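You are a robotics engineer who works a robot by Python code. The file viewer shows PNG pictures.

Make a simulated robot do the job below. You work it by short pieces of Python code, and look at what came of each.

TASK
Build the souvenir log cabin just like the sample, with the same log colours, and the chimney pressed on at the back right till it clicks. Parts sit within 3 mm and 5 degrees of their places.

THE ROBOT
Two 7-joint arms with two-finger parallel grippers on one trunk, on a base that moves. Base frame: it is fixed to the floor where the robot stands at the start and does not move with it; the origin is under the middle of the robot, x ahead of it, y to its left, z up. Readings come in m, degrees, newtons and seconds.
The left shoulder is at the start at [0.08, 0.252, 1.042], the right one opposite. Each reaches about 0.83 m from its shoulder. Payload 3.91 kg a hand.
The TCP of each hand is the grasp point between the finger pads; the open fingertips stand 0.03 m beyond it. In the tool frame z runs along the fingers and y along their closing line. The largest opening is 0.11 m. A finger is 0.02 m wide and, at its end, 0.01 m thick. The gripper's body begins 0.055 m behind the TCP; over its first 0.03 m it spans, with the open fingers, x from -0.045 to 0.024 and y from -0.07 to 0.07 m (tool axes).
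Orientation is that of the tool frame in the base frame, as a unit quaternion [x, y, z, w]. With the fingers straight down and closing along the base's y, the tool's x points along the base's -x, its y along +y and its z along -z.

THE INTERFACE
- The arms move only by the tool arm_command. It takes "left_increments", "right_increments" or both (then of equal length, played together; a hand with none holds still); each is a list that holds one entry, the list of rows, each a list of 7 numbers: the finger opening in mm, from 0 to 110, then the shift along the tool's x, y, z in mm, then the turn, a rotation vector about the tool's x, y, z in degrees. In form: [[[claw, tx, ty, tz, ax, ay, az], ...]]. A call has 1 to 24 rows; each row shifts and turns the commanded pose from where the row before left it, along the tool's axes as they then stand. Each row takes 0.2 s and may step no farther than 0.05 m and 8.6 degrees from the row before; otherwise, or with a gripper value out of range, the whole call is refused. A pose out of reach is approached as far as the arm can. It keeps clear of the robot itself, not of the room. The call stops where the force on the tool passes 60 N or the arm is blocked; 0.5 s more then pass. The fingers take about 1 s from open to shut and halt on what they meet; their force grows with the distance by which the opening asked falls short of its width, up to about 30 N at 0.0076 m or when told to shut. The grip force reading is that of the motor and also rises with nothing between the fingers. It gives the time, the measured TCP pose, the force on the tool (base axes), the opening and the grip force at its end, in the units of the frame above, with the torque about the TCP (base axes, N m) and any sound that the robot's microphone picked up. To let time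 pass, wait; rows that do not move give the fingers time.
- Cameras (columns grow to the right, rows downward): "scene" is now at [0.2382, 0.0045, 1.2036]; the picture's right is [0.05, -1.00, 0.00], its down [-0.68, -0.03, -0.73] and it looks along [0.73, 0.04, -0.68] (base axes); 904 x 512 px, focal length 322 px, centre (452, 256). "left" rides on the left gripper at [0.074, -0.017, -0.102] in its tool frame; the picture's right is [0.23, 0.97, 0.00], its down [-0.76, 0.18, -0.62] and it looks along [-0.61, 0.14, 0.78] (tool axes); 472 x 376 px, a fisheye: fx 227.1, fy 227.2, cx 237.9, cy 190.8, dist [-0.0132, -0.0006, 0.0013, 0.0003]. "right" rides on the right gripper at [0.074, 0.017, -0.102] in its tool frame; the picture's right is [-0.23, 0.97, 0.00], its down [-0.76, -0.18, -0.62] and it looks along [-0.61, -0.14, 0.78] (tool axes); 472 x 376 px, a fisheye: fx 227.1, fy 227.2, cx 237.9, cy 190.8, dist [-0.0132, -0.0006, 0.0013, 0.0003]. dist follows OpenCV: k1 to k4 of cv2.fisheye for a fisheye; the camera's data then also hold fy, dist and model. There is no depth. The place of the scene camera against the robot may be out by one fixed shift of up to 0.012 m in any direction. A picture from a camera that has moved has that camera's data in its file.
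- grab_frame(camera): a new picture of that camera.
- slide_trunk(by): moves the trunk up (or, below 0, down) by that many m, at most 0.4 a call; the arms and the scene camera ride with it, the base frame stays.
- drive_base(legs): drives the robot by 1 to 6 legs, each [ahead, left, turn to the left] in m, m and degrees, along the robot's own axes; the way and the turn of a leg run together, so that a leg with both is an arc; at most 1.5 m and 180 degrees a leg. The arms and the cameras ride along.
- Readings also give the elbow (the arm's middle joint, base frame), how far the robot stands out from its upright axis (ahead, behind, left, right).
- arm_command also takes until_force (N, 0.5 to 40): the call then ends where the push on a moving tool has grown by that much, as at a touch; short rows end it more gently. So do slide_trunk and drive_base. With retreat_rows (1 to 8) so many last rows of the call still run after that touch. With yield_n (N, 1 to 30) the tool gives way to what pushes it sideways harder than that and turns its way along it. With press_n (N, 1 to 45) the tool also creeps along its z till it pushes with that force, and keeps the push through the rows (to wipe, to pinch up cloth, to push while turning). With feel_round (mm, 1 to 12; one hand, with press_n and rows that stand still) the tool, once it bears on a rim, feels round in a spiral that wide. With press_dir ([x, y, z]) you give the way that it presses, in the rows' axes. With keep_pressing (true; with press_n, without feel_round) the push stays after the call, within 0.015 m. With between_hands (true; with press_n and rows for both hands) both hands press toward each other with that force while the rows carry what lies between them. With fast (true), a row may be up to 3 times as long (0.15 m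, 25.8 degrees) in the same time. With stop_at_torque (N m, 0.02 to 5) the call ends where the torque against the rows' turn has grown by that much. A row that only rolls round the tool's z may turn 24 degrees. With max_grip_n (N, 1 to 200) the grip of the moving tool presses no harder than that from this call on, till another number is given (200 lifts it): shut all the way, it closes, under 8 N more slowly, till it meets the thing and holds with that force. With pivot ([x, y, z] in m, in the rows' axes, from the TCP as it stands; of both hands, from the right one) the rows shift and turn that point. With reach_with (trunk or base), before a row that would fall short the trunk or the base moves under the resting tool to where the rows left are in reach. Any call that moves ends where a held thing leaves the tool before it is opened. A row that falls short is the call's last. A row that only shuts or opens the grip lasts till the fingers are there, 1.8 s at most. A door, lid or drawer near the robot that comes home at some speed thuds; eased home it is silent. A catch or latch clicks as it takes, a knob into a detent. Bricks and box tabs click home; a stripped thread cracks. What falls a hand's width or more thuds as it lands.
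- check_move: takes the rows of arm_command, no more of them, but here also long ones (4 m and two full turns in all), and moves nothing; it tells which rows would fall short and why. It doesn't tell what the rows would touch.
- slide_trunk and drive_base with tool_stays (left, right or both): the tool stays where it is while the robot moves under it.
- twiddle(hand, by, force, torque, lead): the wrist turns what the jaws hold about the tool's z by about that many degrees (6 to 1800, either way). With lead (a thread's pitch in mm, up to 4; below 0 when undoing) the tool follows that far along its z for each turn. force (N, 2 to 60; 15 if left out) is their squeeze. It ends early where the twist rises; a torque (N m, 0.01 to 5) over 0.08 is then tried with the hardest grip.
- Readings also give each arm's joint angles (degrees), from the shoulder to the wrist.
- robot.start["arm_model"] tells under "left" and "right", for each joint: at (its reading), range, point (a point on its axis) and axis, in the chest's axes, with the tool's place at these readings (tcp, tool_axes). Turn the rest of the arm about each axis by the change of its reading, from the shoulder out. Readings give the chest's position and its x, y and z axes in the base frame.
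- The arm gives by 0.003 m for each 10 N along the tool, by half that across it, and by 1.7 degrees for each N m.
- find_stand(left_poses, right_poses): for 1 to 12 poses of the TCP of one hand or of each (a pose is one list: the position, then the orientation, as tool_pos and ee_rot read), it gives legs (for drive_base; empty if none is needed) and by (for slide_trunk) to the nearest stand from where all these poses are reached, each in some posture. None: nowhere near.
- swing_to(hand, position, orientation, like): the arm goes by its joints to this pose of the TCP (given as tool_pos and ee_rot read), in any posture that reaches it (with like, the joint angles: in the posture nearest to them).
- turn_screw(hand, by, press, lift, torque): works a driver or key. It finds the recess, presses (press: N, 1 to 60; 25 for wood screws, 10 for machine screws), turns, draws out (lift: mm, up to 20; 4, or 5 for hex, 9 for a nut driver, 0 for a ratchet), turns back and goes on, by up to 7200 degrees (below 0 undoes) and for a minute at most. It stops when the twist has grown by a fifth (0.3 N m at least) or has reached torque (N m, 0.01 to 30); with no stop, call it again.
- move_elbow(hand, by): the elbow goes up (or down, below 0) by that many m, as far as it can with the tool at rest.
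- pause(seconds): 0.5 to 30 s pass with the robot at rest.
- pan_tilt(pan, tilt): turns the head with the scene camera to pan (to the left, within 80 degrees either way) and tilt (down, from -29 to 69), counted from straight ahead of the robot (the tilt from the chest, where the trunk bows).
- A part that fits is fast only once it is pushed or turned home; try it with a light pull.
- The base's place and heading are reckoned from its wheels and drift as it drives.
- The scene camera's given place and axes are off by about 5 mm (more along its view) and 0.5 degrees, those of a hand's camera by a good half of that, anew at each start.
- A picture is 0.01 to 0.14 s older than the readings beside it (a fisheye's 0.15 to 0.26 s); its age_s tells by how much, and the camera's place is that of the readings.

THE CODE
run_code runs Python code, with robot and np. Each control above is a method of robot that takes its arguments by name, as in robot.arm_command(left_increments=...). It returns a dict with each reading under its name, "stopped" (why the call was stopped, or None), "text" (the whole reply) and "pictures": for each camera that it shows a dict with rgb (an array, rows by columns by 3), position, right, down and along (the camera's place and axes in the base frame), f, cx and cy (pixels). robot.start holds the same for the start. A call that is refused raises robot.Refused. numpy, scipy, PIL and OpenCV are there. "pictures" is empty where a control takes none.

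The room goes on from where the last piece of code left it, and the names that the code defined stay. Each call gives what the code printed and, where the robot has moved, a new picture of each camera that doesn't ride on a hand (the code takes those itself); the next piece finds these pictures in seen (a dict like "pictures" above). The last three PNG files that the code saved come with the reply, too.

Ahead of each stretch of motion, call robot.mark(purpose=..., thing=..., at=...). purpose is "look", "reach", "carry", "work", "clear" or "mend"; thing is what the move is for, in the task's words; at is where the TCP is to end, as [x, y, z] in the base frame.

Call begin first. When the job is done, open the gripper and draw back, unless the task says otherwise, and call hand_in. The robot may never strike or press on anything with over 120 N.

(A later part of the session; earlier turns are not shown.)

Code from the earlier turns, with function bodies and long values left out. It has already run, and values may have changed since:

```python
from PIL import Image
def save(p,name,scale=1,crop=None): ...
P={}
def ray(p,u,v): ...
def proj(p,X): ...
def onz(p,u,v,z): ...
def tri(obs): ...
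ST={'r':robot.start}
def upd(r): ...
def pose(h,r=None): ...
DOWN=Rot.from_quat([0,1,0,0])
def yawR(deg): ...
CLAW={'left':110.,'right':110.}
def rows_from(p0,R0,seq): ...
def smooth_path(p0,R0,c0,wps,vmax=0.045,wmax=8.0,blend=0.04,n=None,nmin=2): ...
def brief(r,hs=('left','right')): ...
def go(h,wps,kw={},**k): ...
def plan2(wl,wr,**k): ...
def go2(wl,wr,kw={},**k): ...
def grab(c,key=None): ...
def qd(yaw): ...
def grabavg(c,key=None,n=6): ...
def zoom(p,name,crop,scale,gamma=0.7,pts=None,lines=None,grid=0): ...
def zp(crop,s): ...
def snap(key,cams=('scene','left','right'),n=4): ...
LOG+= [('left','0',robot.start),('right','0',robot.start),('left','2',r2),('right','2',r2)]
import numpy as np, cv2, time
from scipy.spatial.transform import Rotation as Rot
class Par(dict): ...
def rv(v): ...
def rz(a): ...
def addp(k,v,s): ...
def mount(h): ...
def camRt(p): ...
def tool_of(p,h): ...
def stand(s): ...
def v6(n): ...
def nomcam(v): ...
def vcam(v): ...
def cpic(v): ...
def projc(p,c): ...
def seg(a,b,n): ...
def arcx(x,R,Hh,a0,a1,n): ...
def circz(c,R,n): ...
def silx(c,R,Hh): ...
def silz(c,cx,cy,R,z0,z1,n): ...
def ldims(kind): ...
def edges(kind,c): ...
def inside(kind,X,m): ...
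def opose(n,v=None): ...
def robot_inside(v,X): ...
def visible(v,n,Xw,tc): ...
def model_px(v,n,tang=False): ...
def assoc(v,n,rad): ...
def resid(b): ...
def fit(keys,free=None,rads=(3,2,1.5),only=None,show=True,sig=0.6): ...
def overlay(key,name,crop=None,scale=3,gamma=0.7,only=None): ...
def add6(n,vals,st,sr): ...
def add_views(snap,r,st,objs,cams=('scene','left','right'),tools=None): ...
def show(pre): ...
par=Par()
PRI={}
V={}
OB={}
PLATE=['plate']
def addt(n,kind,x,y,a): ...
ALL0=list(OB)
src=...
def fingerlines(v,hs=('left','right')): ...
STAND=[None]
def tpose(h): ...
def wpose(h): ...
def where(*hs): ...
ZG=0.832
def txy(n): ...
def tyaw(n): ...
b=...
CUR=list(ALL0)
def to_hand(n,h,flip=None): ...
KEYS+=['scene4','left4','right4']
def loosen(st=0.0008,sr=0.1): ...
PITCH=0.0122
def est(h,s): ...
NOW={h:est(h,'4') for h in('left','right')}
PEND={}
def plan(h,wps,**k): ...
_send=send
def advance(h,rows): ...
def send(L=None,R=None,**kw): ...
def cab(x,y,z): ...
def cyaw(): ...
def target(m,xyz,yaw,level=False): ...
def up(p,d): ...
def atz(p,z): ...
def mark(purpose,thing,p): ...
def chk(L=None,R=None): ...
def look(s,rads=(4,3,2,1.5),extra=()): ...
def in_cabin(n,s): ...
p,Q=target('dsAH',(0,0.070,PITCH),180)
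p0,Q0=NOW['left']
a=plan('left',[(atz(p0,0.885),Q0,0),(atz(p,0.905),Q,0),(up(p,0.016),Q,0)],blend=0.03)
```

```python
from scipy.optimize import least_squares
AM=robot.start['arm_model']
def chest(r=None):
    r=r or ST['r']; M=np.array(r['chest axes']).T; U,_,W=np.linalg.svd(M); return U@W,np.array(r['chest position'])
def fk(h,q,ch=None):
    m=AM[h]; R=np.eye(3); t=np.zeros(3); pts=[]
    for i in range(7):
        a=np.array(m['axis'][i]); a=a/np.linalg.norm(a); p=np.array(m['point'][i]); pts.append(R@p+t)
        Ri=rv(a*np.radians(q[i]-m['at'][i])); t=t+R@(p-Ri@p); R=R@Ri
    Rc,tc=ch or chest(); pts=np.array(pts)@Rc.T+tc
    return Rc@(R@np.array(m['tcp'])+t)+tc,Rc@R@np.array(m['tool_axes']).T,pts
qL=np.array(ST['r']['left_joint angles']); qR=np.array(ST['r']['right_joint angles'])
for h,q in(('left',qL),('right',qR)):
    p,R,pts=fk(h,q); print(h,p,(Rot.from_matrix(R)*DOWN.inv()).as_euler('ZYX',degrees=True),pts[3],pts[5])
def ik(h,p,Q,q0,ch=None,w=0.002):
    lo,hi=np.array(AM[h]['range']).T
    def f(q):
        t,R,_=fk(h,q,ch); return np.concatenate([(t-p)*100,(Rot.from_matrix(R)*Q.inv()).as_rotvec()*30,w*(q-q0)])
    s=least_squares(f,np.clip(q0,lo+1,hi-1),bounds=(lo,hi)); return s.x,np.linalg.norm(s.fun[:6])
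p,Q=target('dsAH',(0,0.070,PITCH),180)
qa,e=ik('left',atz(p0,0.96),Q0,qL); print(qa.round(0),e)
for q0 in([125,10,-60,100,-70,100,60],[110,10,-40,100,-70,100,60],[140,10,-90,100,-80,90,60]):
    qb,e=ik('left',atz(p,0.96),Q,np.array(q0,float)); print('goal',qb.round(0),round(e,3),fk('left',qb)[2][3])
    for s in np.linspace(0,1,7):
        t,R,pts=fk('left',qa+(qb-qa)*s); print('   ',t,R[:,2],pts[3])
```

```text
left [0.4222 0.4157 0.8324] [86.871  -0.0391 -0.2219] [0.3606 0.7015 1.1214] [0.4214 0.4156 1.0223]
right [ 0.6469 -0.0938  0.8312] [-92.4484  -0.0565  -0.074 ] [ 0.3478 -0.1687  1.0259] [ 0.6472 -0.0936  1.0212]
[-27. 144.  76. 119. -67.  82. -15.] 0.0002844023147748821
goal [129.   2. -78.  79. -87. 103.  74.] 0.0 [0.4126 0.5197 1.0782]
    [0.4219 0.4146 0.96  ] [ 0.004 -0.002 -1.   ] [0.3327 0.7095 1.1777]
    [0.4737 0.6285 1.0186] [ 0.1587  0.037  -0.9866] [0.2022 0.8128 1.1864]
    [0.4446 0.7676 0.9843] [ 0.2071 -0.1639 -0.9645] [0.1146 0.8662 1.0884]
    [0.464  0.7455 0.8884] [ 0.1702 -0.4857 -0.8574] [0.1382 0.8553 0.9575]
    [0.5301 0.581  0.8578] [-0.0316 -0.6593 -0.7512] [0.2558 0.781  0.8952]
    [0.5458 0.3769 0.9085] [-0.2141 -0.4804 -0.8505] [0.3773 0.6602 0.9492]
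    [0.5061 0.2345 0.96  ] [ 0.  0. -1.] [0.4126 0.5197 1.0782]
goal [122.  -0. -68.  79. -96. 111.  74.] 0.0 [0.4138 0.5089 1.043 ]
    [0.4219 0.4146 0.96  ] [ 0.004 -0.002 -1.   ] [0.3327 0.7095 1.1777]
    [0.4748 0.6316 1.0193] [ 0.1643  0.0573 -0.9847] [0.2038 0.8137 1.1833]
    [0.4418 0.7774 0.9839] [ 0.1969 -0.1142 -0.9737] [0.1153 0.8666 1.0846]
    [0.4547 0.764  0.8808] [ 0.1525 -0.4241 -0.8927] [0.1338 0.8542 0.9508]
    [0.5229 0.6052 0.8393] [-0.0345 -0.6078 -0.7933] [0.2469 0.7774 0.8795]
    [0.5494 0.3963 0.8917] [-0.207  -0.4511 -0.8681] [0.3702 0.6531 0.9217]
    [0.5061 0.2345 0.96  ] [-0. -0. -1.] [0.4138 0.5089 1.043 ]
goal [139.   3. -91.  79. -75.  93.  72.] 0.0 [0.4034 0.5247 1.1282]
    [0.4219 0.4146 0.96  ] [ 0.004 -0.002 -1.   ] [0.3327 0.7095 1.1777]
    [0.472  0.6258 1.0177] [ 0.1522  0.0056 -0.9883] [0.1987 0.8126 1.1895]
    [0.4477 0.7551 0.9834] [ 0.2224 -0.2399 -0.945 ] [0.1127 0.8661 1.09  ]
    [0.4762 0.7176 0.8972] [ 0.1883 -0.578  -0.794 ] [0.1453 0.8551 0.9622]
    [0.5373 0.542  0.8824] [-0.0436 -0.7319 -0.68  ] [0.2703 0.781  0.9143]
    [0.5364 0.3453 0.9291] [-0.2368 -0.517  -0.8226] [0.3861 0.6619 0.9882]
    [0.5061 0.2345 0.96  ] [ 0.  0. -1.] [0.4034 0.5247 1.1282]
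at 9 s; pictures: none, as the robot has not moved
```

```python
def swingstats(h,qa,qb,ch=None):
    T=[fk(h,qa+(qb-qa)*s,ch) for s in np.linspace(0,1,15)]; X=np.array([t[0] for t in T]); d=X[-1]-X[0]
    u=np.clip((X-X[0])@d/(d@d),0,1); dev=np.linalg.norm(X-X[0]-u[:,None]*d,axis=1).max()
    return dict(dev=round(dev,3),sink=round(min(X[0,2],X[-1,2])-X[:,2].min(),3),len=round(np.linalg.norm(np.diff(X,axis=0),axis=1).sum(),3),tilt=round(max(np.degrees(np.arccos(-t[1][2,2])) for t in T)),xmax=round(X[:,0].max(),3),ymax=round(X[:,1].max(),3),elbz=round(min(t[2][3][2] for t in T),3))
res=[]
for A_ in([0.38,0.55,0.96],[0.33,0.55,0.96],[0.38,0.60,0.96],[0.33,0.60,0.96],[0.30,0.56,0.94]):
    qa,e=ik('left',np.array(A_),yawR(120),qL)
    for B_ in([0.506,0.2345,0.96],[0.506,0.2345,1.0],[0.42,0.40,0.98],[0.38,0.45,0.98]):
        for q0 in([125,10,-70,100,-70,100,60],[150,10,-100,100,-70,80,60]):
            qb,e2=ik('left',np.array(B_),Q,np.array(q0,float)); s=swingstats('left',qa,qb)
            tot=np.linalg.norm(np.array(A_)-p0)+s['len']+np.linalg.norm(np.array(B_)-p)
            if s['dev']<0.2 and s['sink']<0.05: res.append((round(tot,2),A_,B_,qa.round(0),qb.round(0),{k:float(v) for k,v in s.items()}))
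for x in sorted(res,key=lambda x:x[0]): print(*x)
```

```text
0.74 [0.33, 0.55, 0.96] [0.38, 0.45, 0.98] [-17. 113.  72. 141. -66.  91.  12.] [ 158.   44. -103.  128.  -63.   85.   76.] {'dev': 0.064, 'sink': 0.004, 'len': 0.261, 'tilt': 32.0, 'xmax': 0.38, 'ymax': 0.613, 'elbz': 0.992}
0.74 [0.3, 0.56, 0.94] [0.38, 0.45, 0.98] [-20. 109.  74. 144. -67.  92.  11.] [ 158.   44. -103.  128.  -63.   85.   76.] {'dev': 0.047, 'sink': 0.0, 'len': 0.248, 'tilt': 32.0, 'xmax': 0.38, 'ymax': 0.607, 'elbz': 0.983}
0.76 [0.33, 0.55, 0.96] [0.42, 0.4, 0.98] [-17. 113.  72. 141. -66.  91.  12.] [ 156.   33. -103.  117.  -64.   83.   75.] {'dev': 0.071, 'sink': 0.008, 'len': 0.334, 'tilt': 38.0, 'xmax': 0.42, 'ymax': 0.618, 'elbz': 0.968}
0.76 [0.3, 0.56, 0.94] [0.42, 0.4, 0.98] [-20. 109.  74. 144. -67.  92.  11.] [ 156.   33. -103.  117.  -64.   83.   75.] {'dev': 0.055, 'sink': 0.003, 'len': 0.322, 'tilt': 39.0, 'xmax': 0.42, 'ymax': 0.612, 'elbz': 0.958}
0.76 [0.3, 0.56, 0.94] [0.38, 0.45, 0.98] [-20. 109.  74. 144. -67.  92.  11.] [129.  42. -70. 128. -72. 106.  85.] {'dev': 0.066, 'sink': 0.009, 'len': 0.27, 'tilt': 24.0, 'xmax': 0.38, 'ymax': 0.627, 'elbz': 0.954}
0.77 [0.33, 0.55, 0.96] [0.38, 0.45, 0.98] [-17. 113.  72. 141. -66.  91.  12.] [129.  42. -70. 128. -72. 106.  85.] {'dev': 0.082, 'sink': 0.017, 'len': 0.288, 'tilt': 24.0, 'xmax': 0.38, 'ymax': 0.632, 'elbz': 0.962}
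0.77 [0.33, 0.6, 0.96] [0.38, 0.45, 0.98] [-19. 103.  75. 140. -68.  98.   2.] [ 158.   44. -103.  128.  -63.   85.   76.] {'dev': 0.029, 'sink': 0.013, 'len': 0.249, 'tilt': 32.0, 'xmax': 0.38, 'ymax': 0.629, 'elbz': 0.975}
0.78 [0.38, 0.55, 0.96] [0.38, 0.45, 0.98] [-19. 118.  70. 132. -69.  89.   6.] [ 158.   44. -103.  128.  -63.   85.   76.] {'dev': 0.093, 'sink': 0.009, 'len': 0.314, 'tilt': 32.0, 'xmax': 0.384, 'ymax': 0.642, 'elbz': 0.997}
0.79 [0.33, 0.6, 0.96] [0.42, 0.4, 0.98] [-19. 103.  75. 140. -68.  98.   2.] [ 156.   33. -103.  117.  -64.   83.   75.] {'dev': 0.036, 'sink': 0.018, 'len': 0.325, 'tilt': 39.0, 'xmax': 0.42, 'ymax': 0.634, 'elbz': 0.95}
0.79 [0.33, 0.6, 0.96] [0.38, 0.45, 0.98] [-19. 103.  75. 140. -68.  98.   2.] [129.  42. -70. 128. -72. 106.  85.] {'dev': 0.047, 'sink': 0.024, 'len': 0.267, 'tilt': 24.0, 'xmax': 0.38, 'ymax': 0.645, 'elbz': 0.947}
0.79 [0.3, 0.56, 0.94] [0.42, 0.4, 0.98] [-20. 109.  74. 144. -67.  92.  11.] [129.  32. -73. 117. -76. 106.  83.] {'dev': 0.078, 'sink': 0.019, 'len': 0.353, 'tilt': 30.0, 'xmax': 0.42, 'ymax': 0.636, 'elbz': 0.93}
0.8 [0.38, 0.55, 0.96] [0.42, 0.4, 0.98] [-19. 118.  70. 132. -69.  89.   6.] [ 156.   33. -103.  117.  -64.   83.   75.] {'dev': 0.099, 'sink': 0.016, 'len': 0.384, 'tilt': 38.0, 'xmax': 0.42, 'ymax': 0.649, 'elbz': 0.972}
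0.8 [0.33, 0.55, 0.96] [0.42, 0.4, 0.98] [-17. 113.  72. 141. -66.  91.  12.] [129.  32. -73. 117. -76. 106.  83.] {'dev': 0.094, 'sink': 0.026, 'len': 0.371, 'tilt': 29.0, 'xmax': 0.42, 'ymax': 0.641, 'elbz': 0.938}
0.8 [0.38, 0.6, 0.96] [0.38, 0.45, 0.98] [-20. 109.  72. 130. -71.  95.  -2.] [ 158.   44. -103.  128.  -63.   85.   76.] {'dev': 0.055, 'sink': 0.017, 'len': 0.291, 'tilt': 32.0, 'xmax': 0.385, 'ymax': 0.652, 'elbz': 0.983}
0.81 [0.38, 0.55, 0.96] [0.38, 0.45, 0.98] [-19. 118.  70. 132. -69.  89.   6.] [129.  42. -70. 128. -72. 106.  85.] {'dev': 0.111, 'sink': 0.022, 'len': 0.343, 'tilt': 24.0, 'xmax': 0.384, 'ymax': 0.658, 'elbz': 0.966}
0.81 [0.38, 0.6, 0.96] [0.42, 0.4, 0.98] [-20. 109.  72. 130. -71.  95.  -2.] [ 156.   33. -103.  117.  -64.   83.   75.] {'dev': 0.061, 'sink': 0.026, 'len': 0.364, 'tilt': 38.0, 'xmax': 0.42, 'ymax': 0.66, 'elbz': 0.958}
0.82 [0.38, 0.6, 0.96] [0.38, 0.45, 0.98] [-20. 109.  72. 130. -71.  95.  -2.] [129.  42. -70. 128. -72. 106.  85.] {'dev': 0.074, 'sink': 0.028, 'len': 0.316, 'tilt': 24.0, 'xmax': 0.384, 'ymax': 0.669, 'elbz': 0.954}
0.82 [0.33, 0.6, 0.96] [0.42, 0.4, 0.98] [-19. 103.  75. 140. -68.  98.   2.] [129.  32. -73. 117. -76. 106.  83.] {'dev': 0.058, 'sink': 0.035, 'len': 0.351, 'tilt': 30.0, 'xmax': 0.42, 'ymax': 0.655, 'elbz': 0.923}
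0.84 [0.38, 0.55, 0.96] [0.42, 0.4, 0.98] [-19. 118.  70. 132. -69.  89.   6.] [129.  32. -73. 117. -76. 106.  83.] {'dev': 0.121, 'sink': 0.035, 'len': 0.428, 'tilt': 29.0, 'xmax': 0.424, 'ymax': 0.67, 'elbz': 0.942}
0.85 [0.38, 0.6, 0.96] [0.42, 0.4, 0.98] [-20. 109.  72. 130. -71.  95.  -2.] [129.  32. -73. 117. -76. 106.  83.] {'dev': 0.084, 'sink': 0.042, 'len': 0.401, 'tilt': 29.0, 'xmax': 0.424, 'ymax': 0.681, 'elbz': 0.929}
0.9 [0.3, 0.56, 0.94] [0.506, 0.2345, 0.96] [-20. 109.  74. 144. -67.  92.  11.] [ 147.    2. -102.   79.  -65.   84.   69.] {'dev': 0.116, 'sink': 0.037, 'len': 0.582, 'tilt': 57.0, 'xmax': 0.506, 'ymax': 0.641, 'elbz': 0.885}
0.91 [0.33, 0.55, 0.96] [0.506, 0.2345, 0.96] [-17. 113.  72. 141. -66.  91.  12.] [ 147.    2. -102.   79.  -65.   84.   69.] {'dev': 0.123, 'sink': 0.045, 'len': 0.6, 'tilt': 56.0, 'xmax': 0.506, 'ymax': 0.65, 'elbz': 0.895}
0.95 [0.33, 0.55, 0.96] [0.506, 0.2345, 1.0] [-17. 113.  72. 141. -66.  91.  12.] [ 150.    2. -100.   76.  -62.   88.   67.] {'dev': 0.127, 'sink': 0.032, 'len': 0.607, 'tilt': 57.0, 'xmax': 0.506, 'ymax': 0.654, 'elbz': 0.9}
0.95 [0.3, 0.56, 0.94] [0.506, 0.2345, 1.0] [-20. 109.  74. 144. -67.  92.  11.] [ 150.    2. -100.   76.  -62.   88.   67.] {'dev': 0.12, 'sink': 0.026, 'len': 0.589, 'tilt': 57.0, 'xmax': 0.506, 'ymax': 0.645, 'elbz': 0.89}
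0.97 [0.33, 0.6, 0.96] [0.506, 0.2345, 1.0] [-19. 103.  75. 140. -68.  98.   2.] [ 150.    2. -100.   76.  -62.   88.   67.] {'dev': 0.106, 'sink': 0.047, 'len': 0.591, 'tilt': 58.0, 'xmax': 0.506, 'ymax': 0.666, 'elbz': 0.879}
at 9 s; pictures: none, as the robot has not moved
```

```python
a=plan('left',[(atz(p0,0.88),Q0,0),([0.345,0.545,0.95],yawR(115),0)],blend=0.03)
if chk(L=a):
    mark('carry','dark short log',p); r=send(L=a)
    qa=np.array(r['left_joint angles']); B_=np.array([0.41,0.41,0.97]); qb,e=ik('left',B_,yawR(150),np.array([140,35,-85,119,-70,95,55.]))
    s=swingstats('left',qa,qb); print(qb.round(0),s)
    if s['sink']<0.03 and s['dev']<0.15 and not r['stopped']:
        r=upd(robot.swing_to(hand='left',position=list(B_),orientation=list(yawR(150).as_quat()),like=[float(x) for x in qb])); brief(r); where(); NOW['left']=wpose('left'); print(r['chest position'])
        a=plan('left',[(atz(p,0.905),Q,0),(up(p,0.016),Q,0)],blend=0.03); chk(L=a)
```

```text
check 7 every row is in reach
t 11.1 stopped None
  left [0.3428 0.5422 0.9478] ypr [115.2   0.1  -0.1] F [1.1, 0.1, -0.9] M [-0.03, 0.01, 0.0] w 0.0228 gf 29.5 q [-17.7, 115.2, 69.1, 139.4, -68.6, 87.8, 6.3] elb [0.2175, 0.8247, 1.1402]
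  | left joints allow a turn about the tool's z of: [180.0, -170.0]
  | stops so far: 1
  tcp left [343.1 542.7 949.6] [115.32   0.08  -0.19]
  off aim left [-2.1 -2.5 -1.3] [ 0.01 -0.2   0.32]
[139.  37. -86. 120. -72.  95.  54.] {'dev': np.float64(0.09), 'sink': np.float64(0.016), 'len': np.float64(0.338), 'tilt': 31, 'xmax': np.float64(0.41), 'ymax': np.float64(0.633), 'elbz': np.float64(0.963)}
Traceback (most recent call last):
  File "code23", line 8, in <module>
    r=upd(robot.swing_to(hand='left',position=list(B_),orientation=list(yawR(150).as_quat()),like=[float(x) for x in qb])); brief(r); where(); NOW['left']=wpose('left'); print(r['chest position'])
          ~~~~~~~~~~~~~~^^^^^^^^^^^^^^^^^^^^^^^^^^^^^^^^^^^^^^^^^^^^^^^^^^^^^^^^^^^^^^^^^^^^^^^^^^^^^^^^^^^^^^^^^^^^^^^^^
Refused: it found no way there; nothing moved
at 11 s; pictures: scene
```

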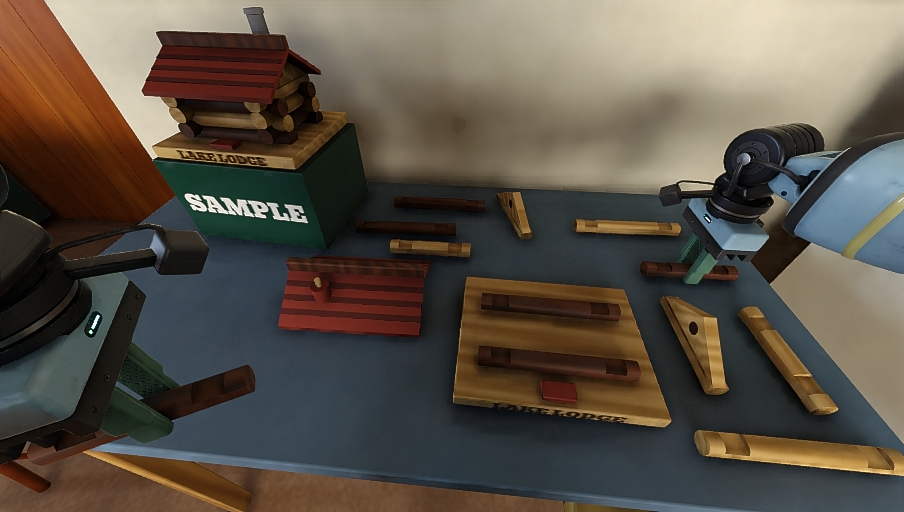

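```python
look('5')
done=False
for B_,yw in [([0.40,0.44,0.96],130),([0.38,0.47,0.96],125),([0.37,0.50,0.96],120),([0.36,0.54,0.96],118)]:
    for q0 in([125,40,-65,125,-72,105,55.],[140,40,-85,125,-70,95,55.]):
        qb,e=ik('left',np.array(B_),yawR(yw),np.array(q0)); s=swingstats('left',qa,qb); print(B_,qb.round(0),{k:float(v) for k,v in s.items()})
        if s['sink']>0.045: continue
        try:
            r=upd(robot.swing_to(hand='left',position=B_,orientation=list(yawR(yw).as_quat()),like=[float(x) for x in qb])); done=True
        except robot.Refused as ex: print(ex)
        if done: break
    if done: break
if done:
    brief(r); where(); NOW['left']=wpose('left'); print(r['chest position'])
    a=plan('left',[(atz(p,0.905),Q,0),(up(p,0.016),Q,0)],blend=0.03); chk(L=a)
```

```text
fit {'scene5': (1267, 0.15), 'left5': (34, 1.3), 'right5': (223, 0.2)}
  seen left [342.9 542.8 949.7] [115.31   0.08  -0.18] vs aim [-2.1 -2.2 -0.3]
  seen right [645.5 -96.  831.7] [-92.39  -0.15   0.01] vs aim [0.  0.1 0. ]
dsAH.x=-2.36(0.30), dsAH.y=0.20(0.20), dsAH.z=24.45(0.50), dsAH.rx=0.24(2.60), dsAH.ry=-0.20(0.42), dsAH.a=-180.06(0.21), dsBH.x=0.37(0.08), dsBH.y=0.18(0.15), dsBH.z=22.69(0.28), dsBH.rx=0.01(2.46), dsBH.ry=0.08(0.26), dsBH.a=0.18(0.17)
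[0.4, 0.44, 0.96] [122.  40. -68. 125. -78. 108.  36.] {'dev': 0.1, 'sink': 0.027, 'len': 0.332, 'tilt': 23.0, 'xmax': 0.4, 'ymax': 0.643, 'elbz': 0.95}
it found no way there; nothing moved
[0.4, 0.44, 0.96] [137.  43. -85. 125. -73.  96.  33.] {'dev': 0.088, 'sink': 0.019, 'len': 0.305, 'tilt': 27.0, 'xmax': 0.4, 'ymax': 0.632, 'elbz': 0.973}
it found no way there; nothing moved
[0.38, 0.47, 0.96] [121.  46. -65. 130. -76. 108.  31.] {'dev': 0.096, 'sink': 0.022, 'len': 0.289, 'tilt': 19.0, 'xmax': 0.38, 'ymax': 0.639, 'elbz': 0.964}
it found no way there; nothing moved
[0.38, 0.47, 0.96] [137.  49. -83. 130. -72.  97.  27.] {'dev': 0.086, 'sink': 0.015, 'len': 0.265, 'tilt': 23.0, 'xmax': 0.38, 'ymax': 0.629, 'elbz': 0.988}
it found no way there; nothing moved
[0.37, 0.5, 0.96] [120.  52. -63. 133. -75. 109.  23.] {'dev': 0.096, 'sink': 0.017, 'len': 0.257, 'tilt': 16.0, 'xmax': 0.37, 'ymax': 0.639, 'elbz': 0.978}
it found no way there; nothing moved
[0.37, 0.5, 0.96] [137.  55. -82. 133. -72.  98.  19.] {'dev': 0.088, 'sink': 0.013, 'len': 0.237, 'tilt': 19.0, 'xmax': 0.37, 'ymax': 0.631, 'elbz': 1.003}
it found no way there; nothing moved
[0.36, 0.54, 0.96] [119.  61. -61. 135. -73. 109.  14.] {'dev': 0.099, 'sink': 0.011, 'len': 0.22, 'tilt': 12.0, 'xmax': 0.36, 'ymax': 0.641, 'elbz': 0.999}
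it found no way there; nothing moved
[0.36, 0.54, 0.96] [137.  64. -82. 135. -71. 100.  11.] {'dev': 0.092, 'sink': 0.009, 'len': 0.207, 'tilt': 15.0, 'xmax': 0.36, 'ymax': 0.635, 'elbz': 1.02}
it found no way there; nothing moved
at 11 s; pictures: scene
```

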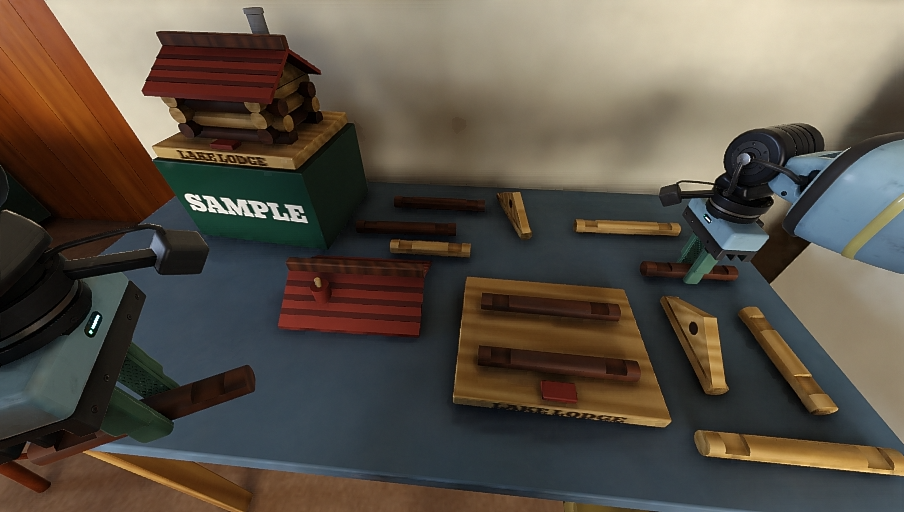

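```python
V['left5']['skip']=tuple(n for n in CUR if n!='dsAH')
def trial(h,wps,**k):
    rows=plan(h,wps,**k); print(len(rows),end=' ')
    print(robot.check_move(**{h+'_increments':[rows]})['text'])
trial('left',[(atz(p,0.905),Q,0),(up(p,0.016),Q,0)])
trial('left',[(atz(p,0.905),yawR(-4),0),(up(p,0.016),yawR(-4),0)])
for y in(0.62,0.66,0.70,0.74):
    for z in(0.88,0.95):
        print(y,z,end=' '); trial('left',[([0.34,y,z],yawR(125),0),(atz(p,0.905),Q,0),(up(p,0.016),Q,0)])
print(ik('left',up(p,.016),Q,qa))
print(robot.find_stand(left_poses=[list(up(p,.016))+list(Q.as_quat())])['text'])
```

```text
10 left hand would fall short: row 5, 6, 7, 8, 9 (row 5: joint 2 at its end (1 is at the shoulder); short by 0.022 m and 4.0 degrees; another posture of the arm reaches the last pose; with reach_with the robot looks for a place from which the rows are in reach)
17 left hand would fall short: row 9, 10, 11, 12, 13, 14, 15, 16 (row 9: joint 2 at its end (1 is at the shoulder); short by 0.024 m and 8.0 degrees; another posture of the arm reaches the last pose; with reach_with the robot looks for a place from which the rows are in reach)
0.62 0.88 14 left hand would fall short: row 9, 10, 11, 12, 13 (row 9: joint 2 at its end (1 is at the shoulder); short by 0.019 m and 2.0 degrees; another posture of the arm reaches the last pose; with reach_with the robot looks for a place from which the rows are in reach)
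0.62 0.95 14 left hand would fall short: row 9, 10, 11, 12, 13 (row 9: joint 2 at its end (1 is at the shoulder); short by 0.029 m and 3.0 degrees; another posture of the arm reaches the last pose; with reach_with the robot looks for a place from which the rows are in reach)
0.66 0.88 16 left hand would fall short: row 11, 12, 13, 14, 15 (row 11: joint 2 at its end (1 is at the shoulder); short by 0.023 m and 2.0 degrees; another posture of the arm reaches the last pose; with reach_with the robot looks for a place from which the rows are in reach)
0.66 0.95 15 left hand would fall short: row 10, 11, 12, 13, 14 (row 10: joint 2 at its end (1 is at the shoulder); short by 0.018 m and 2.0 degrees; another posture of the arm reaches the last pose; with reach_with the robot looks for a place from which the rows are in reach)
0.7 0.88 17 left hand would fall short: row 12, 13, 14, 15, 16 (row 12: joint 2 at its end (1 is at the shoulder); short by 0.015 m and 1.0 degrees; another posture of the arm reaches the last pose; with reach_with the robot looks for a place from which the rows are in reach)
0.7 0.95 17 left hand would fall short: row 12, 13, 14, 15, 16 (row 12: joint 2 at its end (1 is at the shoulder); short by 0.019 m and 2.0 degrees; another posture of the arm reaches the last pose; with reach_with the robot looks for a place from which the rows are in reach)
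0.74 0.88 19 left hand would fall short: row 14, 15, 16, 17, 18 (row 14: joint 2 at its end (1 is at the shoulder); short by 0.019 m and 2.0 degrees; another posture of the arm reaches the last pose; with reach_with the robot looks for a place from which the rows are in reach)
0.74 0.95 19 left hand would fall short: row 14, 15, 16, 17, 18 (row 14: joint 2 at its end (1 is at the shoulder); short by 0.023 m and 2.0 degrees; another posture of the arm reaches the last pose; with reach_with the robot looks for a place from which the rows are in reach)
(array([-54.1706, 147.    ,  89.9875, 112.583 , -88.9879,  76.2721,  75.8047]), np.float64(14.213787149678291))
legs: []
by: 0.0
at 11 s; pictures: scene
```

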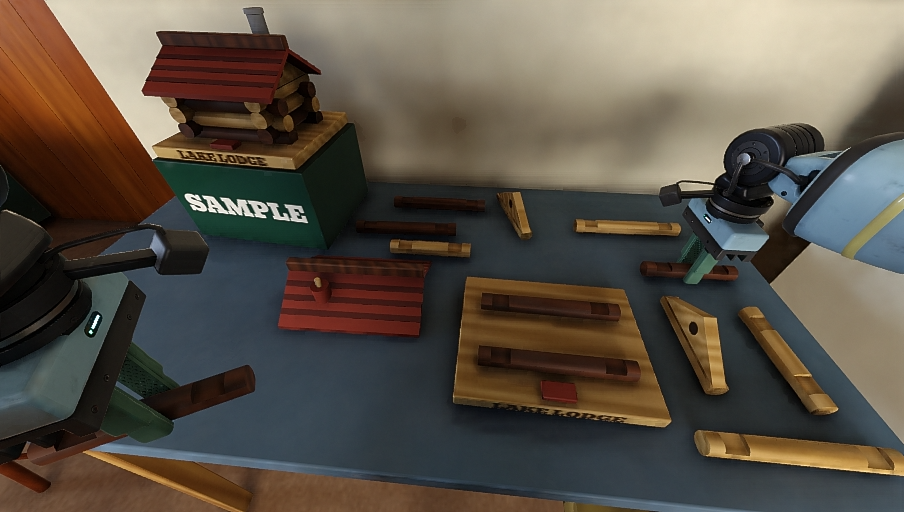

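```python
def clear_of_table(qa,qb):
    lo=9
    for s in np.linspace(0,1,21):
        t,R,pts=fk('left',qa+(qb-qa)*s)
        X=np.array([t+R@np.array(k) for k in([.08,0,.04],[-.08,0,.04],[0,.085,-.06],[0,-.085,-.06])]+[pts[5]-[0,0,.06],(pts[5]+pts[3])/2-[0,0,.07],pts[3]-[0,0,.075]])
        top=np.where((X[:,0]>0.48)&(X[:,1]>0.32)&(X[:,1]<0.58),0.87,0.80); lo=min(lo,(X[:,2]-top).min())
    return round(float(lo),3)
done=False
for B_,yw in [([0.47,0.30,0.98],170),([0.45,0.35,1.0],160),([0.43,0.42,1.02],150),([0.40,0.50,1.02],130),([0.38,0.58,1.0],125)]:
    for q0 in([135,20,-80,100,-72,100,55.],[150,20,-100,100,-65,85,55.]):
        qb,e=ik('left',np.array(B_),yawR(yw),np.array(q0)); s=swingstats('left',qa,qb); cl=clear_of_table(qa,qb); print(B_,qb.round(0),{k:float(v) for k,v in s.items()},cl)
        if s['sink']>0.045 or cl<0.025: continue
        try:
            r=upd(robot.swing_to(hand='left',position=B_,orientation=[float(x) for x in yawR(yw).as_quat()],like=[float(x) for x in qb])); done=True
        except robot.Refused as ex: print(ex)
        if done: break
    if done: break
if done:
    brief(r); where(); NOW['left']=wpose('left'); print(r['chest position'])
    a=plan('left',[(atz(p,0.905),Q,0),(up(p,0.016),Q,0)],blend=0.03); chk(L=a)
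```

```text
[0.47, 0.3, 0.98] [136.  15. -84.  96. -76.  98.  72.] {'dev': 0.12, 'sink': 0.035, 'len': 0.527, 'tilt': 41.0, 'xmax': 0.472, 'ymax': 0.656, 'elbz': 0.914} 0.016
[0.47, 0.3, 0.98] [ 151.   15. -101.   96.  -64.   84.   67.] {'dev': 0.101, 'sink': 0.018, 'len': 0.491, 'tilt': 48.0, 'xmax': 0.47, 'ymax': 0.638, 'elbz': 0.929} 0.041
it found no way there; nothing moved
[0.45, 0.35, 1.0] [137.  24. -81. 104. -74. 101.  63.] {'dev': 0.11, 'sink': 0.018, 'len': 0.453, 'tilt': 37.0, 'xmax': 0.45, 'ymax': 0.649, 'elbz': 0.934} 0.038
it found no way there; nothing moved
[0.45, 0.35, 1.0] [153.  24. -99. 104. -63.  87.  57.] {'dev': 0.094, 'sink': 0.005, 'len': 0.42, 'tilt': 43.0, 'xmax': 0.45, 'ymax': 0.633, 'elbz': 0.95} 0.059
it found no way there; nothing moved
[0.43, 0.42, 1.02] [138.  36. -77. 113. -70. 105.  51.] {'dev': 0.104, 'sink': 0.001, 'len': 0.37, 'tilt': 30.0, 'xmax': 0.43, 'ymax': 0.646, 'elbz': 0.961} 0.065
it found no way there; nothing moved
[0.43, 0.42, 1.02] [155.  36. -97. 113. -62.  91.  45.] {'dev': 0.091, 'sink': 0.0, 'len': 0.343, 'tilt': 35.0, 'xmax': 0.43, 'ymax': 0.632, 'elbz': 0.978} 0.099
it found no way there; nothing moved
[0.4, 0.5, 1.02] [135.  50. -72. 122. -68. 109.  27.] {'dev': 0.103, 'sink': 0.0, 'len': 0.281, 'tilt': 21.0, 'xmax': 0.4, 'ymax': 0.645, 'elbz': 0.992} 0.106
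it found no way there; nothing moved
[0.4, 0.5, 1.02] [154.  52. -94. 122. -63.  97.  21.] {'dev': 0.091, 'sink': 0.0, 'len': 0.264, 'tilt': 25.0, 'xmax': 0.4, 'ymax': 0.633, 'elbz': 1.01} 0.104
it found no way there; nothing moved
[0.38, 0.58, 1.0] [134.  66. -72. 128. -69. 109.  10.] {'dev': 0.091, 'sink': 0.0, 'len': 0.214, 'tilt': 12.0, 'xmax': 0.38, 'ymax': 0.653, 'elbz': 1.026} 0.109
it found no way there; nothing moved
[0.38, 0.58, 1.0] [155.  67. -96. 128. -66. 101.   7.] {'dev': 0.085, 'sink': 0.0, 'len': 0.21, 'tilt': 16.0, 'xmax': 0.38, 'ymax': 0.646, 'elbz': 1.038} 0.105
it found no way there; nothing moved
at 11 s; pictures: scene
```

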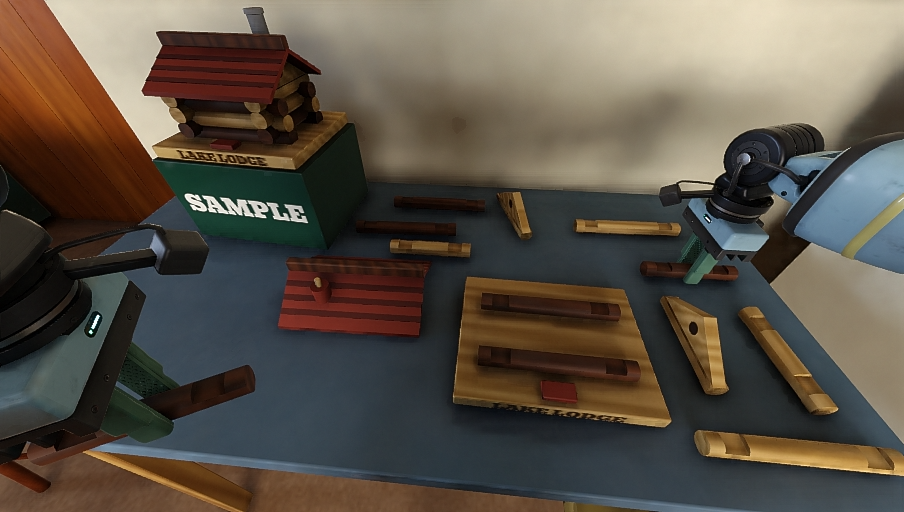

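```python
pr,Qr=target('dsBH',(0,-0.070,PITCH),-180); p0,Q0=NOW['right']
b=plan('right',[(atz(p0,0.91),Q0,0),(atz(pr,0.92),Qr,0),(up(pr,0.016),Qr,0)],blend=0.03)
if chk(R=b):
    mark('carry','dark short log',pr); r=send(R=b); look('6'); in_cabin('dsBH','6')
    overlay('right6','a.png',(100,0,400,250),4); overlay('scene6','b.png',(440,230,720,440),5); overlay('left6','c.png',scale=2)
```

```text
check 16 every row is in reach
t 14.9 stopped None
  right [0.4945 0.0937 0.8781] ypr [175.8   0.1  -0.1] F [1.3, 0.4, 0.5] M [-0.02, -0.01, -0.01] w 0.0231 gf 29.3 q [124.6, 43.5, -86.9, 109.7, -87.9, 93.3, 70.8] elb [0.3429, -0.1778, 1.0529]
  | right joints allow a turn about the tool's z of: [100.0, -240.0]
  | stops so far: 1
  tcp right [493.2  93.8 880.6] [175.65   0.17  -0.22]
  off aim right [-1.1 -1.1  3.1] [ 0.2  -0.19 -0.18]
fit {'scene6': (1071, 0.16), 'left6': (39, 0.23), 'right6': (424, 0.29)}
  seen left [343.  543.  949.4] [115.25   0.02  -0.14] vs aim [ 0.1  0.2 -0.2]
  seen right [493.3  92.9 879.3] [175.95   0.18  -0.19] vs aim [-1.6 -1.9  3. ]
dsAH.x=-1.84(0.22), dsAH.y=0.21(0.20), dsAH.z=24.36(0.51), dsAH.rx=1.00(2.59), dsAH.ry=-0.28(0.42), dsAH.a=-180.12(0.21), dsBH.x=0.34(0.08), dsBH.y=0.03(0.11), dsBH.z=22.71(0.23), dsBH.rx=-0.18(2.77), dsBH.ry=0.34(0.23), dsBH.a=0.05(0.12)
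   dsBH in cabin [ -1.4  -71.83  31.21] [-0.01  0.16  0.01]
at 15 s; pictures: scene, a.png, b.png, c.png
```

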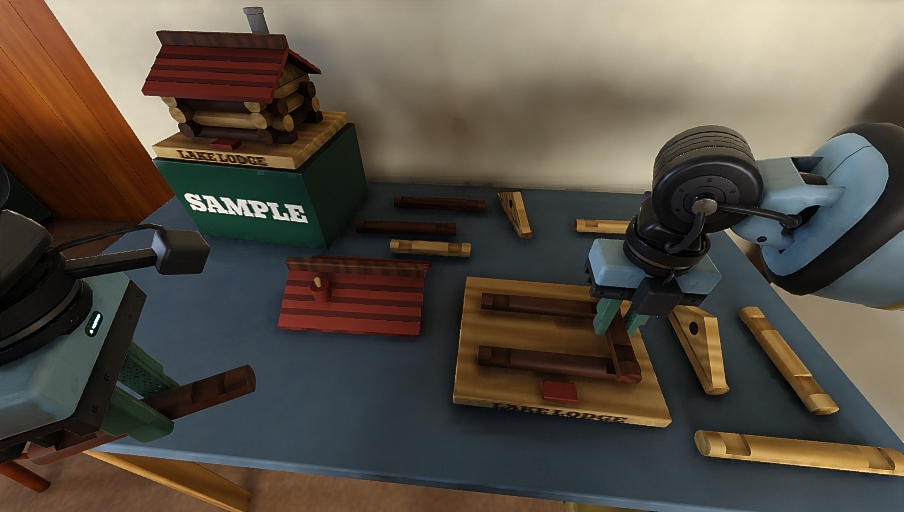

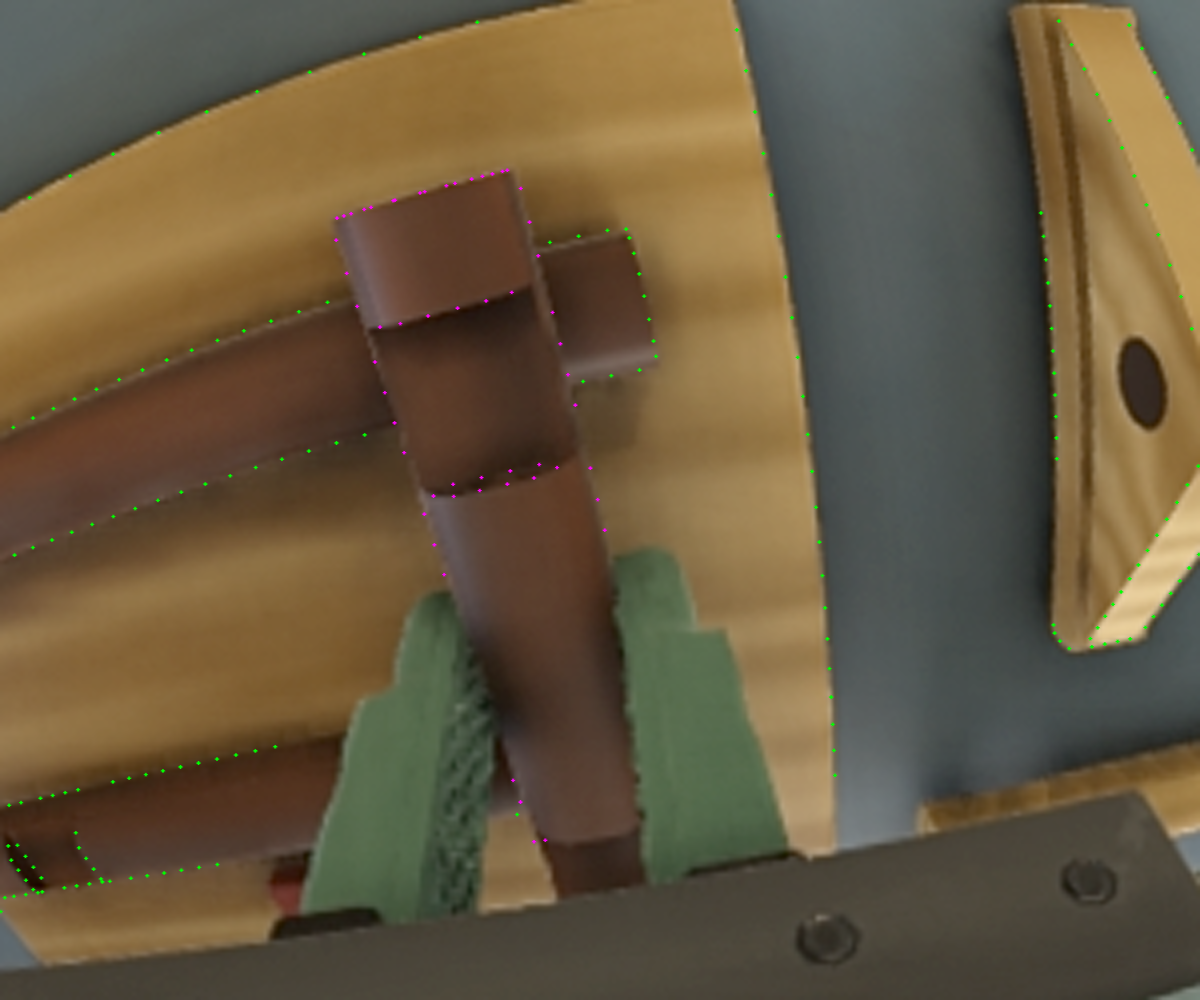

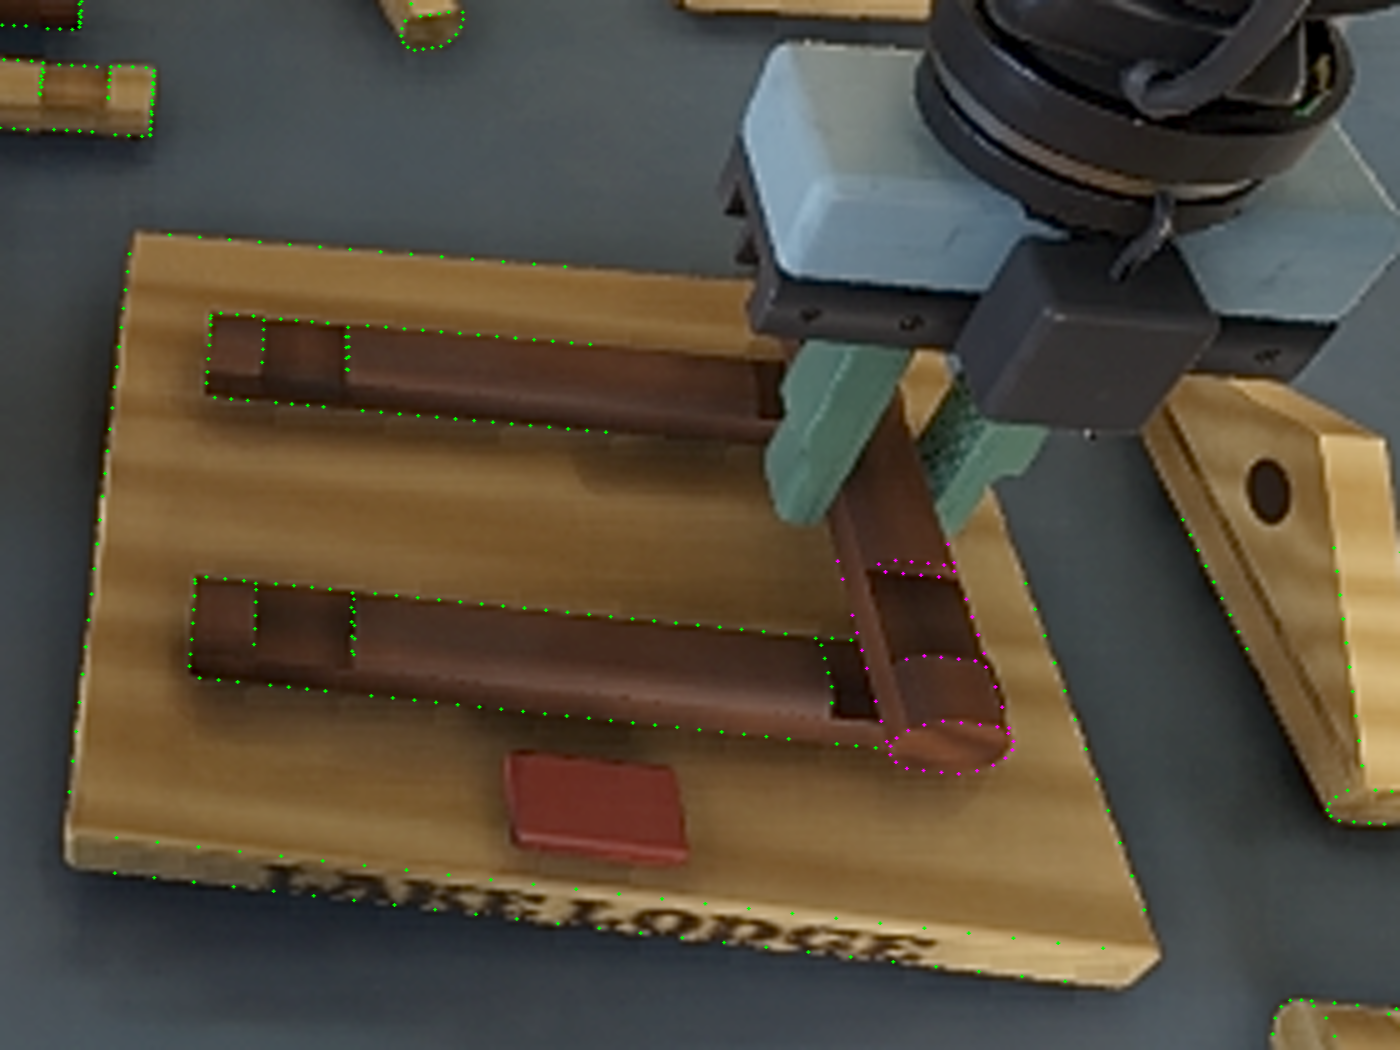

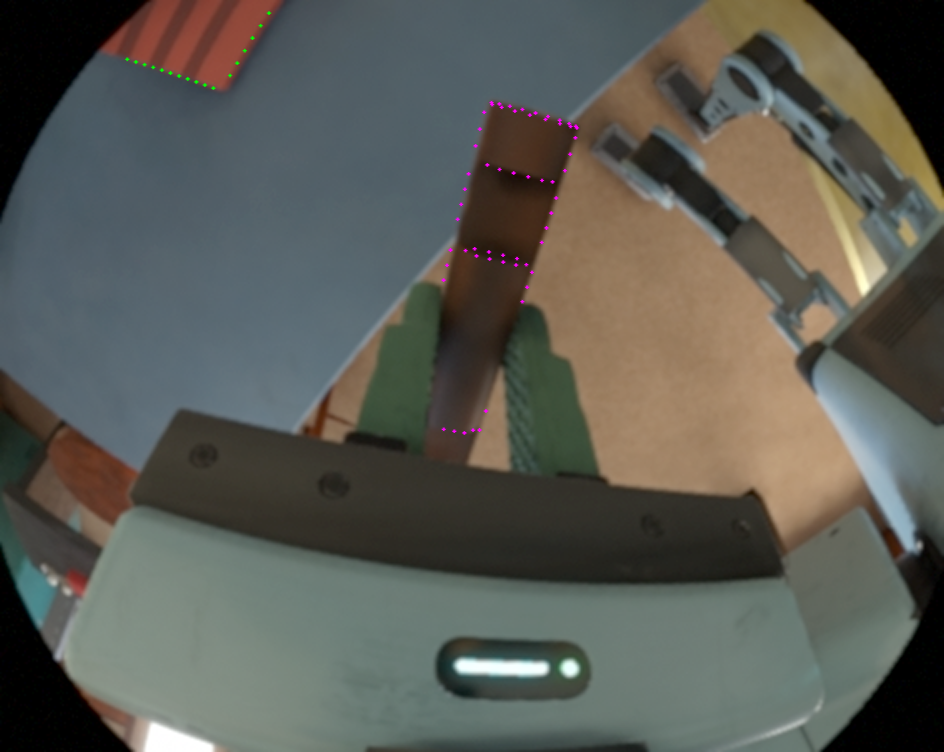

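```python
src=src.replace("o|=(x>0)&(x<0.1)&(y<0.04)","o|=(x>-0.1)&(x<0.1)&(y<0.04)"); exec(src)
V['left6']['skip']=V['left5']['skip']
KEYS=[k for k in KEYS if k not in('right5','left6')]
t=time.time(); fit(KEYS,rads=(2,1.5)); print(time.time()-t); show(lambda k:'.' not in k or k.startswith(('c_','dsAH','dsBH','plate','v_right6')))
in_cabin('dsBH','6'); NOW['right']=est('right','6')
pr,Qr=target('dsBH',(0,-par['SL'],PITCH),-180)
b=plan('right',[(up(pr,0.012),Qr,0),(up(pr,0.008),Qr,0)],vmax=0.006)
r=send(R=b,until_force=4); look('7'); in_cabin('dsBH','7')
```

```text
fit {'scene0': (591, 0.18), 'left0': (534, 0.32), 'right0': (366, 0.16), 'scene2': (447, 0.14), 'left2': (398, 0.32), 'right2': (259, 0.19), 'scene3': (1023, 0.14), 'left3': (160, 0.2), 'right3': (430, 0.19), 'scene4': (1037, 0.14), 'left4': (56, 0.16), 'right4': (236, 0.18), 'scene5': (1242, 0.14), 'left5': (26, 0.43), 'scene6': (1025, 0.14), 'right6': (420, 0.15)}
6.426490783691406
zt=797.98(1.18), R=12.54(0.02), Hh=11.64(0.08), HS=72.96(0.09), HL=97.82(0.11), SS=45.00(0.06), SL=69.88(0.09), W=12.38(0.03), F=6.27(0.09), Pa=98.57(0.12), Pb=124.63(0.14), Ph=21.28(0.16), Ox=-0.79(0.09), Oy=-0.19(0.07), GH=72.98(0.12), GT=8.08(0.04), GA=51.56(0.13), GB=5.99(0.14), RL=105.33(0.16), RW=77.10(0.13), RA=54.96(0.28), RB=7.29(0.23), Rt=5.39(0.23), Rrt=5.49(0.09), Rrh=70.21(0.24), Rrl=104.57(0.26), Kx=45.57(0.45), Ky=33.26(0.66), Kz=53.26(0.79), KR=12.81(0.15), Kr=4.01(0.17), Kh=14.00(3.00), CR=12.07(0.16), CR2=13.15(0.26), CH=42.88(0.56), Cc=6.00(2.00), c_scene.x=-0.64(0.46), c_scene.y=-4.56(0.90), c_scene.z=3.59(0.89), c_scene.rx=-0.06(0.04), c_scene.ry=0.21(0.05), c_scene.a=0.45(0.04), c_left.x=1.06(0.40), c_left.y=-2.36(0.84), c_left.z=-1.23(0.95), c_left.rx=-0.10(0.10), c_left.ry=0.15(0.08), c_left.a=-0.02(0.08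), c_right.x=0.02(0.27), c_right.y=-0.45(0.78), c_right.z=-0.26(0.93), c_right.rx=-0.25(0.06), c_right.ry=0.17(0.05), c_right.a=-0.11(0.05), plate.x=500.72(0.26), plate.y=165.17(0.25), plate.a=-4.07(0.06), Oz=7.03(0.14), dsAH.x=-1.83(0.43), dsAH.y=0.06(0.36), dsAH.z=23.30(1.18), dsAH.rx=0.94(2.29), dsAH.ry=-0.48(0.30), dsAH.a=-180.04(0.17), dsBH.x=0.52(0.32), dsBH.y=0.10(0.26), dsBH.z=22.69(1.16), dsBH.rx=0.19(2.16), dsBH.ry=0.13(0.16), dsBH.a=0.30(0.11), v_right6.x=0.06(0.27), v_right6.y=-0.01(0.27), v_right6.z=-0.61(0.23), v_right6.rx=0.00(0.03), v_right6.ry=-0.00(0.04), v_right6.a=0.13(0.03)
   dsBH in cabin [ -1.08 -71.69  31.06] [ 0.15 -0.04  0.4 ]
t 16.0 stopped None
  right [0.4956 0.095  0.8659] ypr [175.8  -0.   -0.1] F [-0.4, -0.3, -1.0] M [-0.04, -0.01, -0.02] w 0.0231 gf 29.8 q [123.3, 43.1, -87.5, 109.3, -89.3, 92.2, 70.7] elb [0.3461, -0.1746, 1.0424]
  | right joints allow a turn about the tool's z of: [100.0, -240.0]
  | stops so far: 1
  tcp right [495.1  96.8 866.9] [175.6    0.07  -0.19]
  off aim right [ 0.9  0.4 -2.8] [ 0.19 -0.08 -0.03]
fit {'scene7': (1019, 0.15), 'left7': (35, 0.15), 'right7': (392, 0.18)}
  seen left [343.3 542.5 949.3] [115.25   0.04  -0.14] vs aim [ 0.3 -0.5 -0.1]
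  seen right [494.9  95.8 867.9] [175.42   0.05  -0.1 ] vs aim [ 0.4  0.3 -1.3]
dsAH.x=-1.97(0.18), dsAH.y=-0.11(0.19), dsAH.z=23.36(0.49), dsAH.rx=0.59(2.59), dsAH.ry=-0.46(0.41), dsAH.a=-180.06(0.20), dsBH.x=0.44(0.09), dsBH.y=0.19(0.10), dsBH.z=22.97(0.24), dsBH.rx=0.00(2.81), dsBH.ry=0.30(0.24), dsBH.a=0.45(0.12)
   dsBH in cabin [  0.35 -69.6   18.6 ] [-0.05  0.25  0.11]
at 16 s; pictures: scene
```

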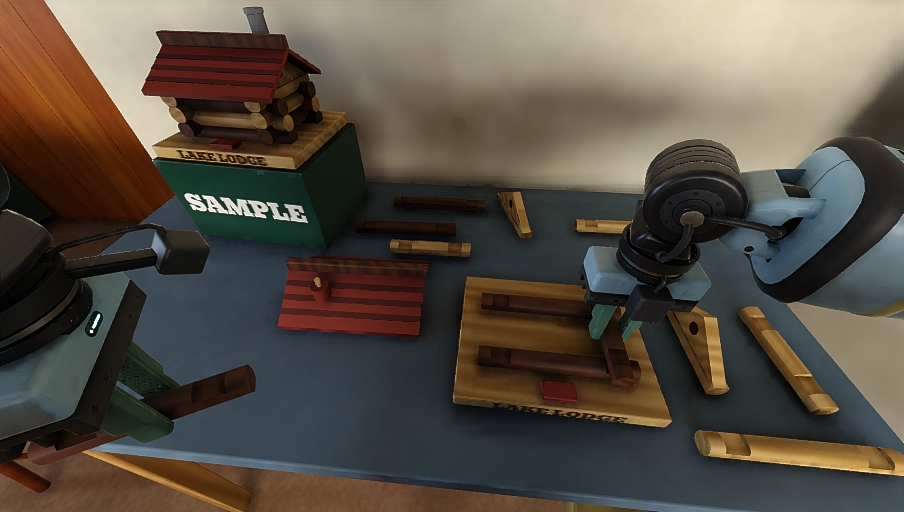

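```python
pr,Qr=target('dsBH',(0,-par['SL'],PITCH),-180)
b=plan('right',[(up(pr,-0.002),Qr,0)],vmax=0.0025)
r=send(R=b,until_force=4); look('8'); in_cabin('dsBH','8')
overlay('scene8','b.png',(540,270,700,420),7);
```

```text
t 17.8 stopped stopped in row 5 (right hand): the force on the tool changed by as much as was asked; the commanded pose now lies on the row's line, as far along as the tool got
  right [0.495  0.0951 0.8605] ypr [175.8  -0.   -0.1] F [-0.6, 0.3, 0.0] M [0.01, 0.01, 0.01] w 0.0231 gf 29.7 q [122.7, 43.2, -87.7, 109.4, -89.9, 91.7, 70.7] elb [0.3447, -0.171, 1.0394]
  | right joints allow a turn about the tool's z of: [100.0, -240.0]
  | stops so far: 1
  | stopped in row 5 (right hand): the force on the tool changed by as much as was asked; the commanded pose now lies on the row's line, as far along as the tool got
  tcp right [493.2  96.1 860.2] [175.61  -0.02  -0.01]
  off aim right [-0.4  0.1  0.9] [0.01 0.02 0.13]
fit {'scene8': (1010, 0.15), 'left8': (36, 0.19), 'right8': (379, 0.17)}
  seen left [343.3 542.5 949.3] [115.25   0.04  -0.14] vs aim [-0.1  0.  -0. ]
  seen right [494.8  95.9 861. ] [175.42   0.06  -0.07] vs aim [0.7 0.3 0.7]
dsAH.x=-1.95(0.18), dsAH.y=-0.12(0.19), dsAH.z=23.35(0.49), dsAH.rx=0.48(2.58), dsAH.ry=-0.41(0.42), dsAH.a=-180.08(0.20), dsBH.x=0.43(0.09), dsBH.y=0.28(0.10), dsBH.z=22.82(0.23), dsBH.rx=-0.12(2.80), dsBH.ry=0.39(0.23), dsBH.a=0.48(0.12)
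   dsBH in cabin [  0.26 -69.55  11.91] [-0.03  0.34 -0.05]
at 18 s; pictures: scene, b.png
```

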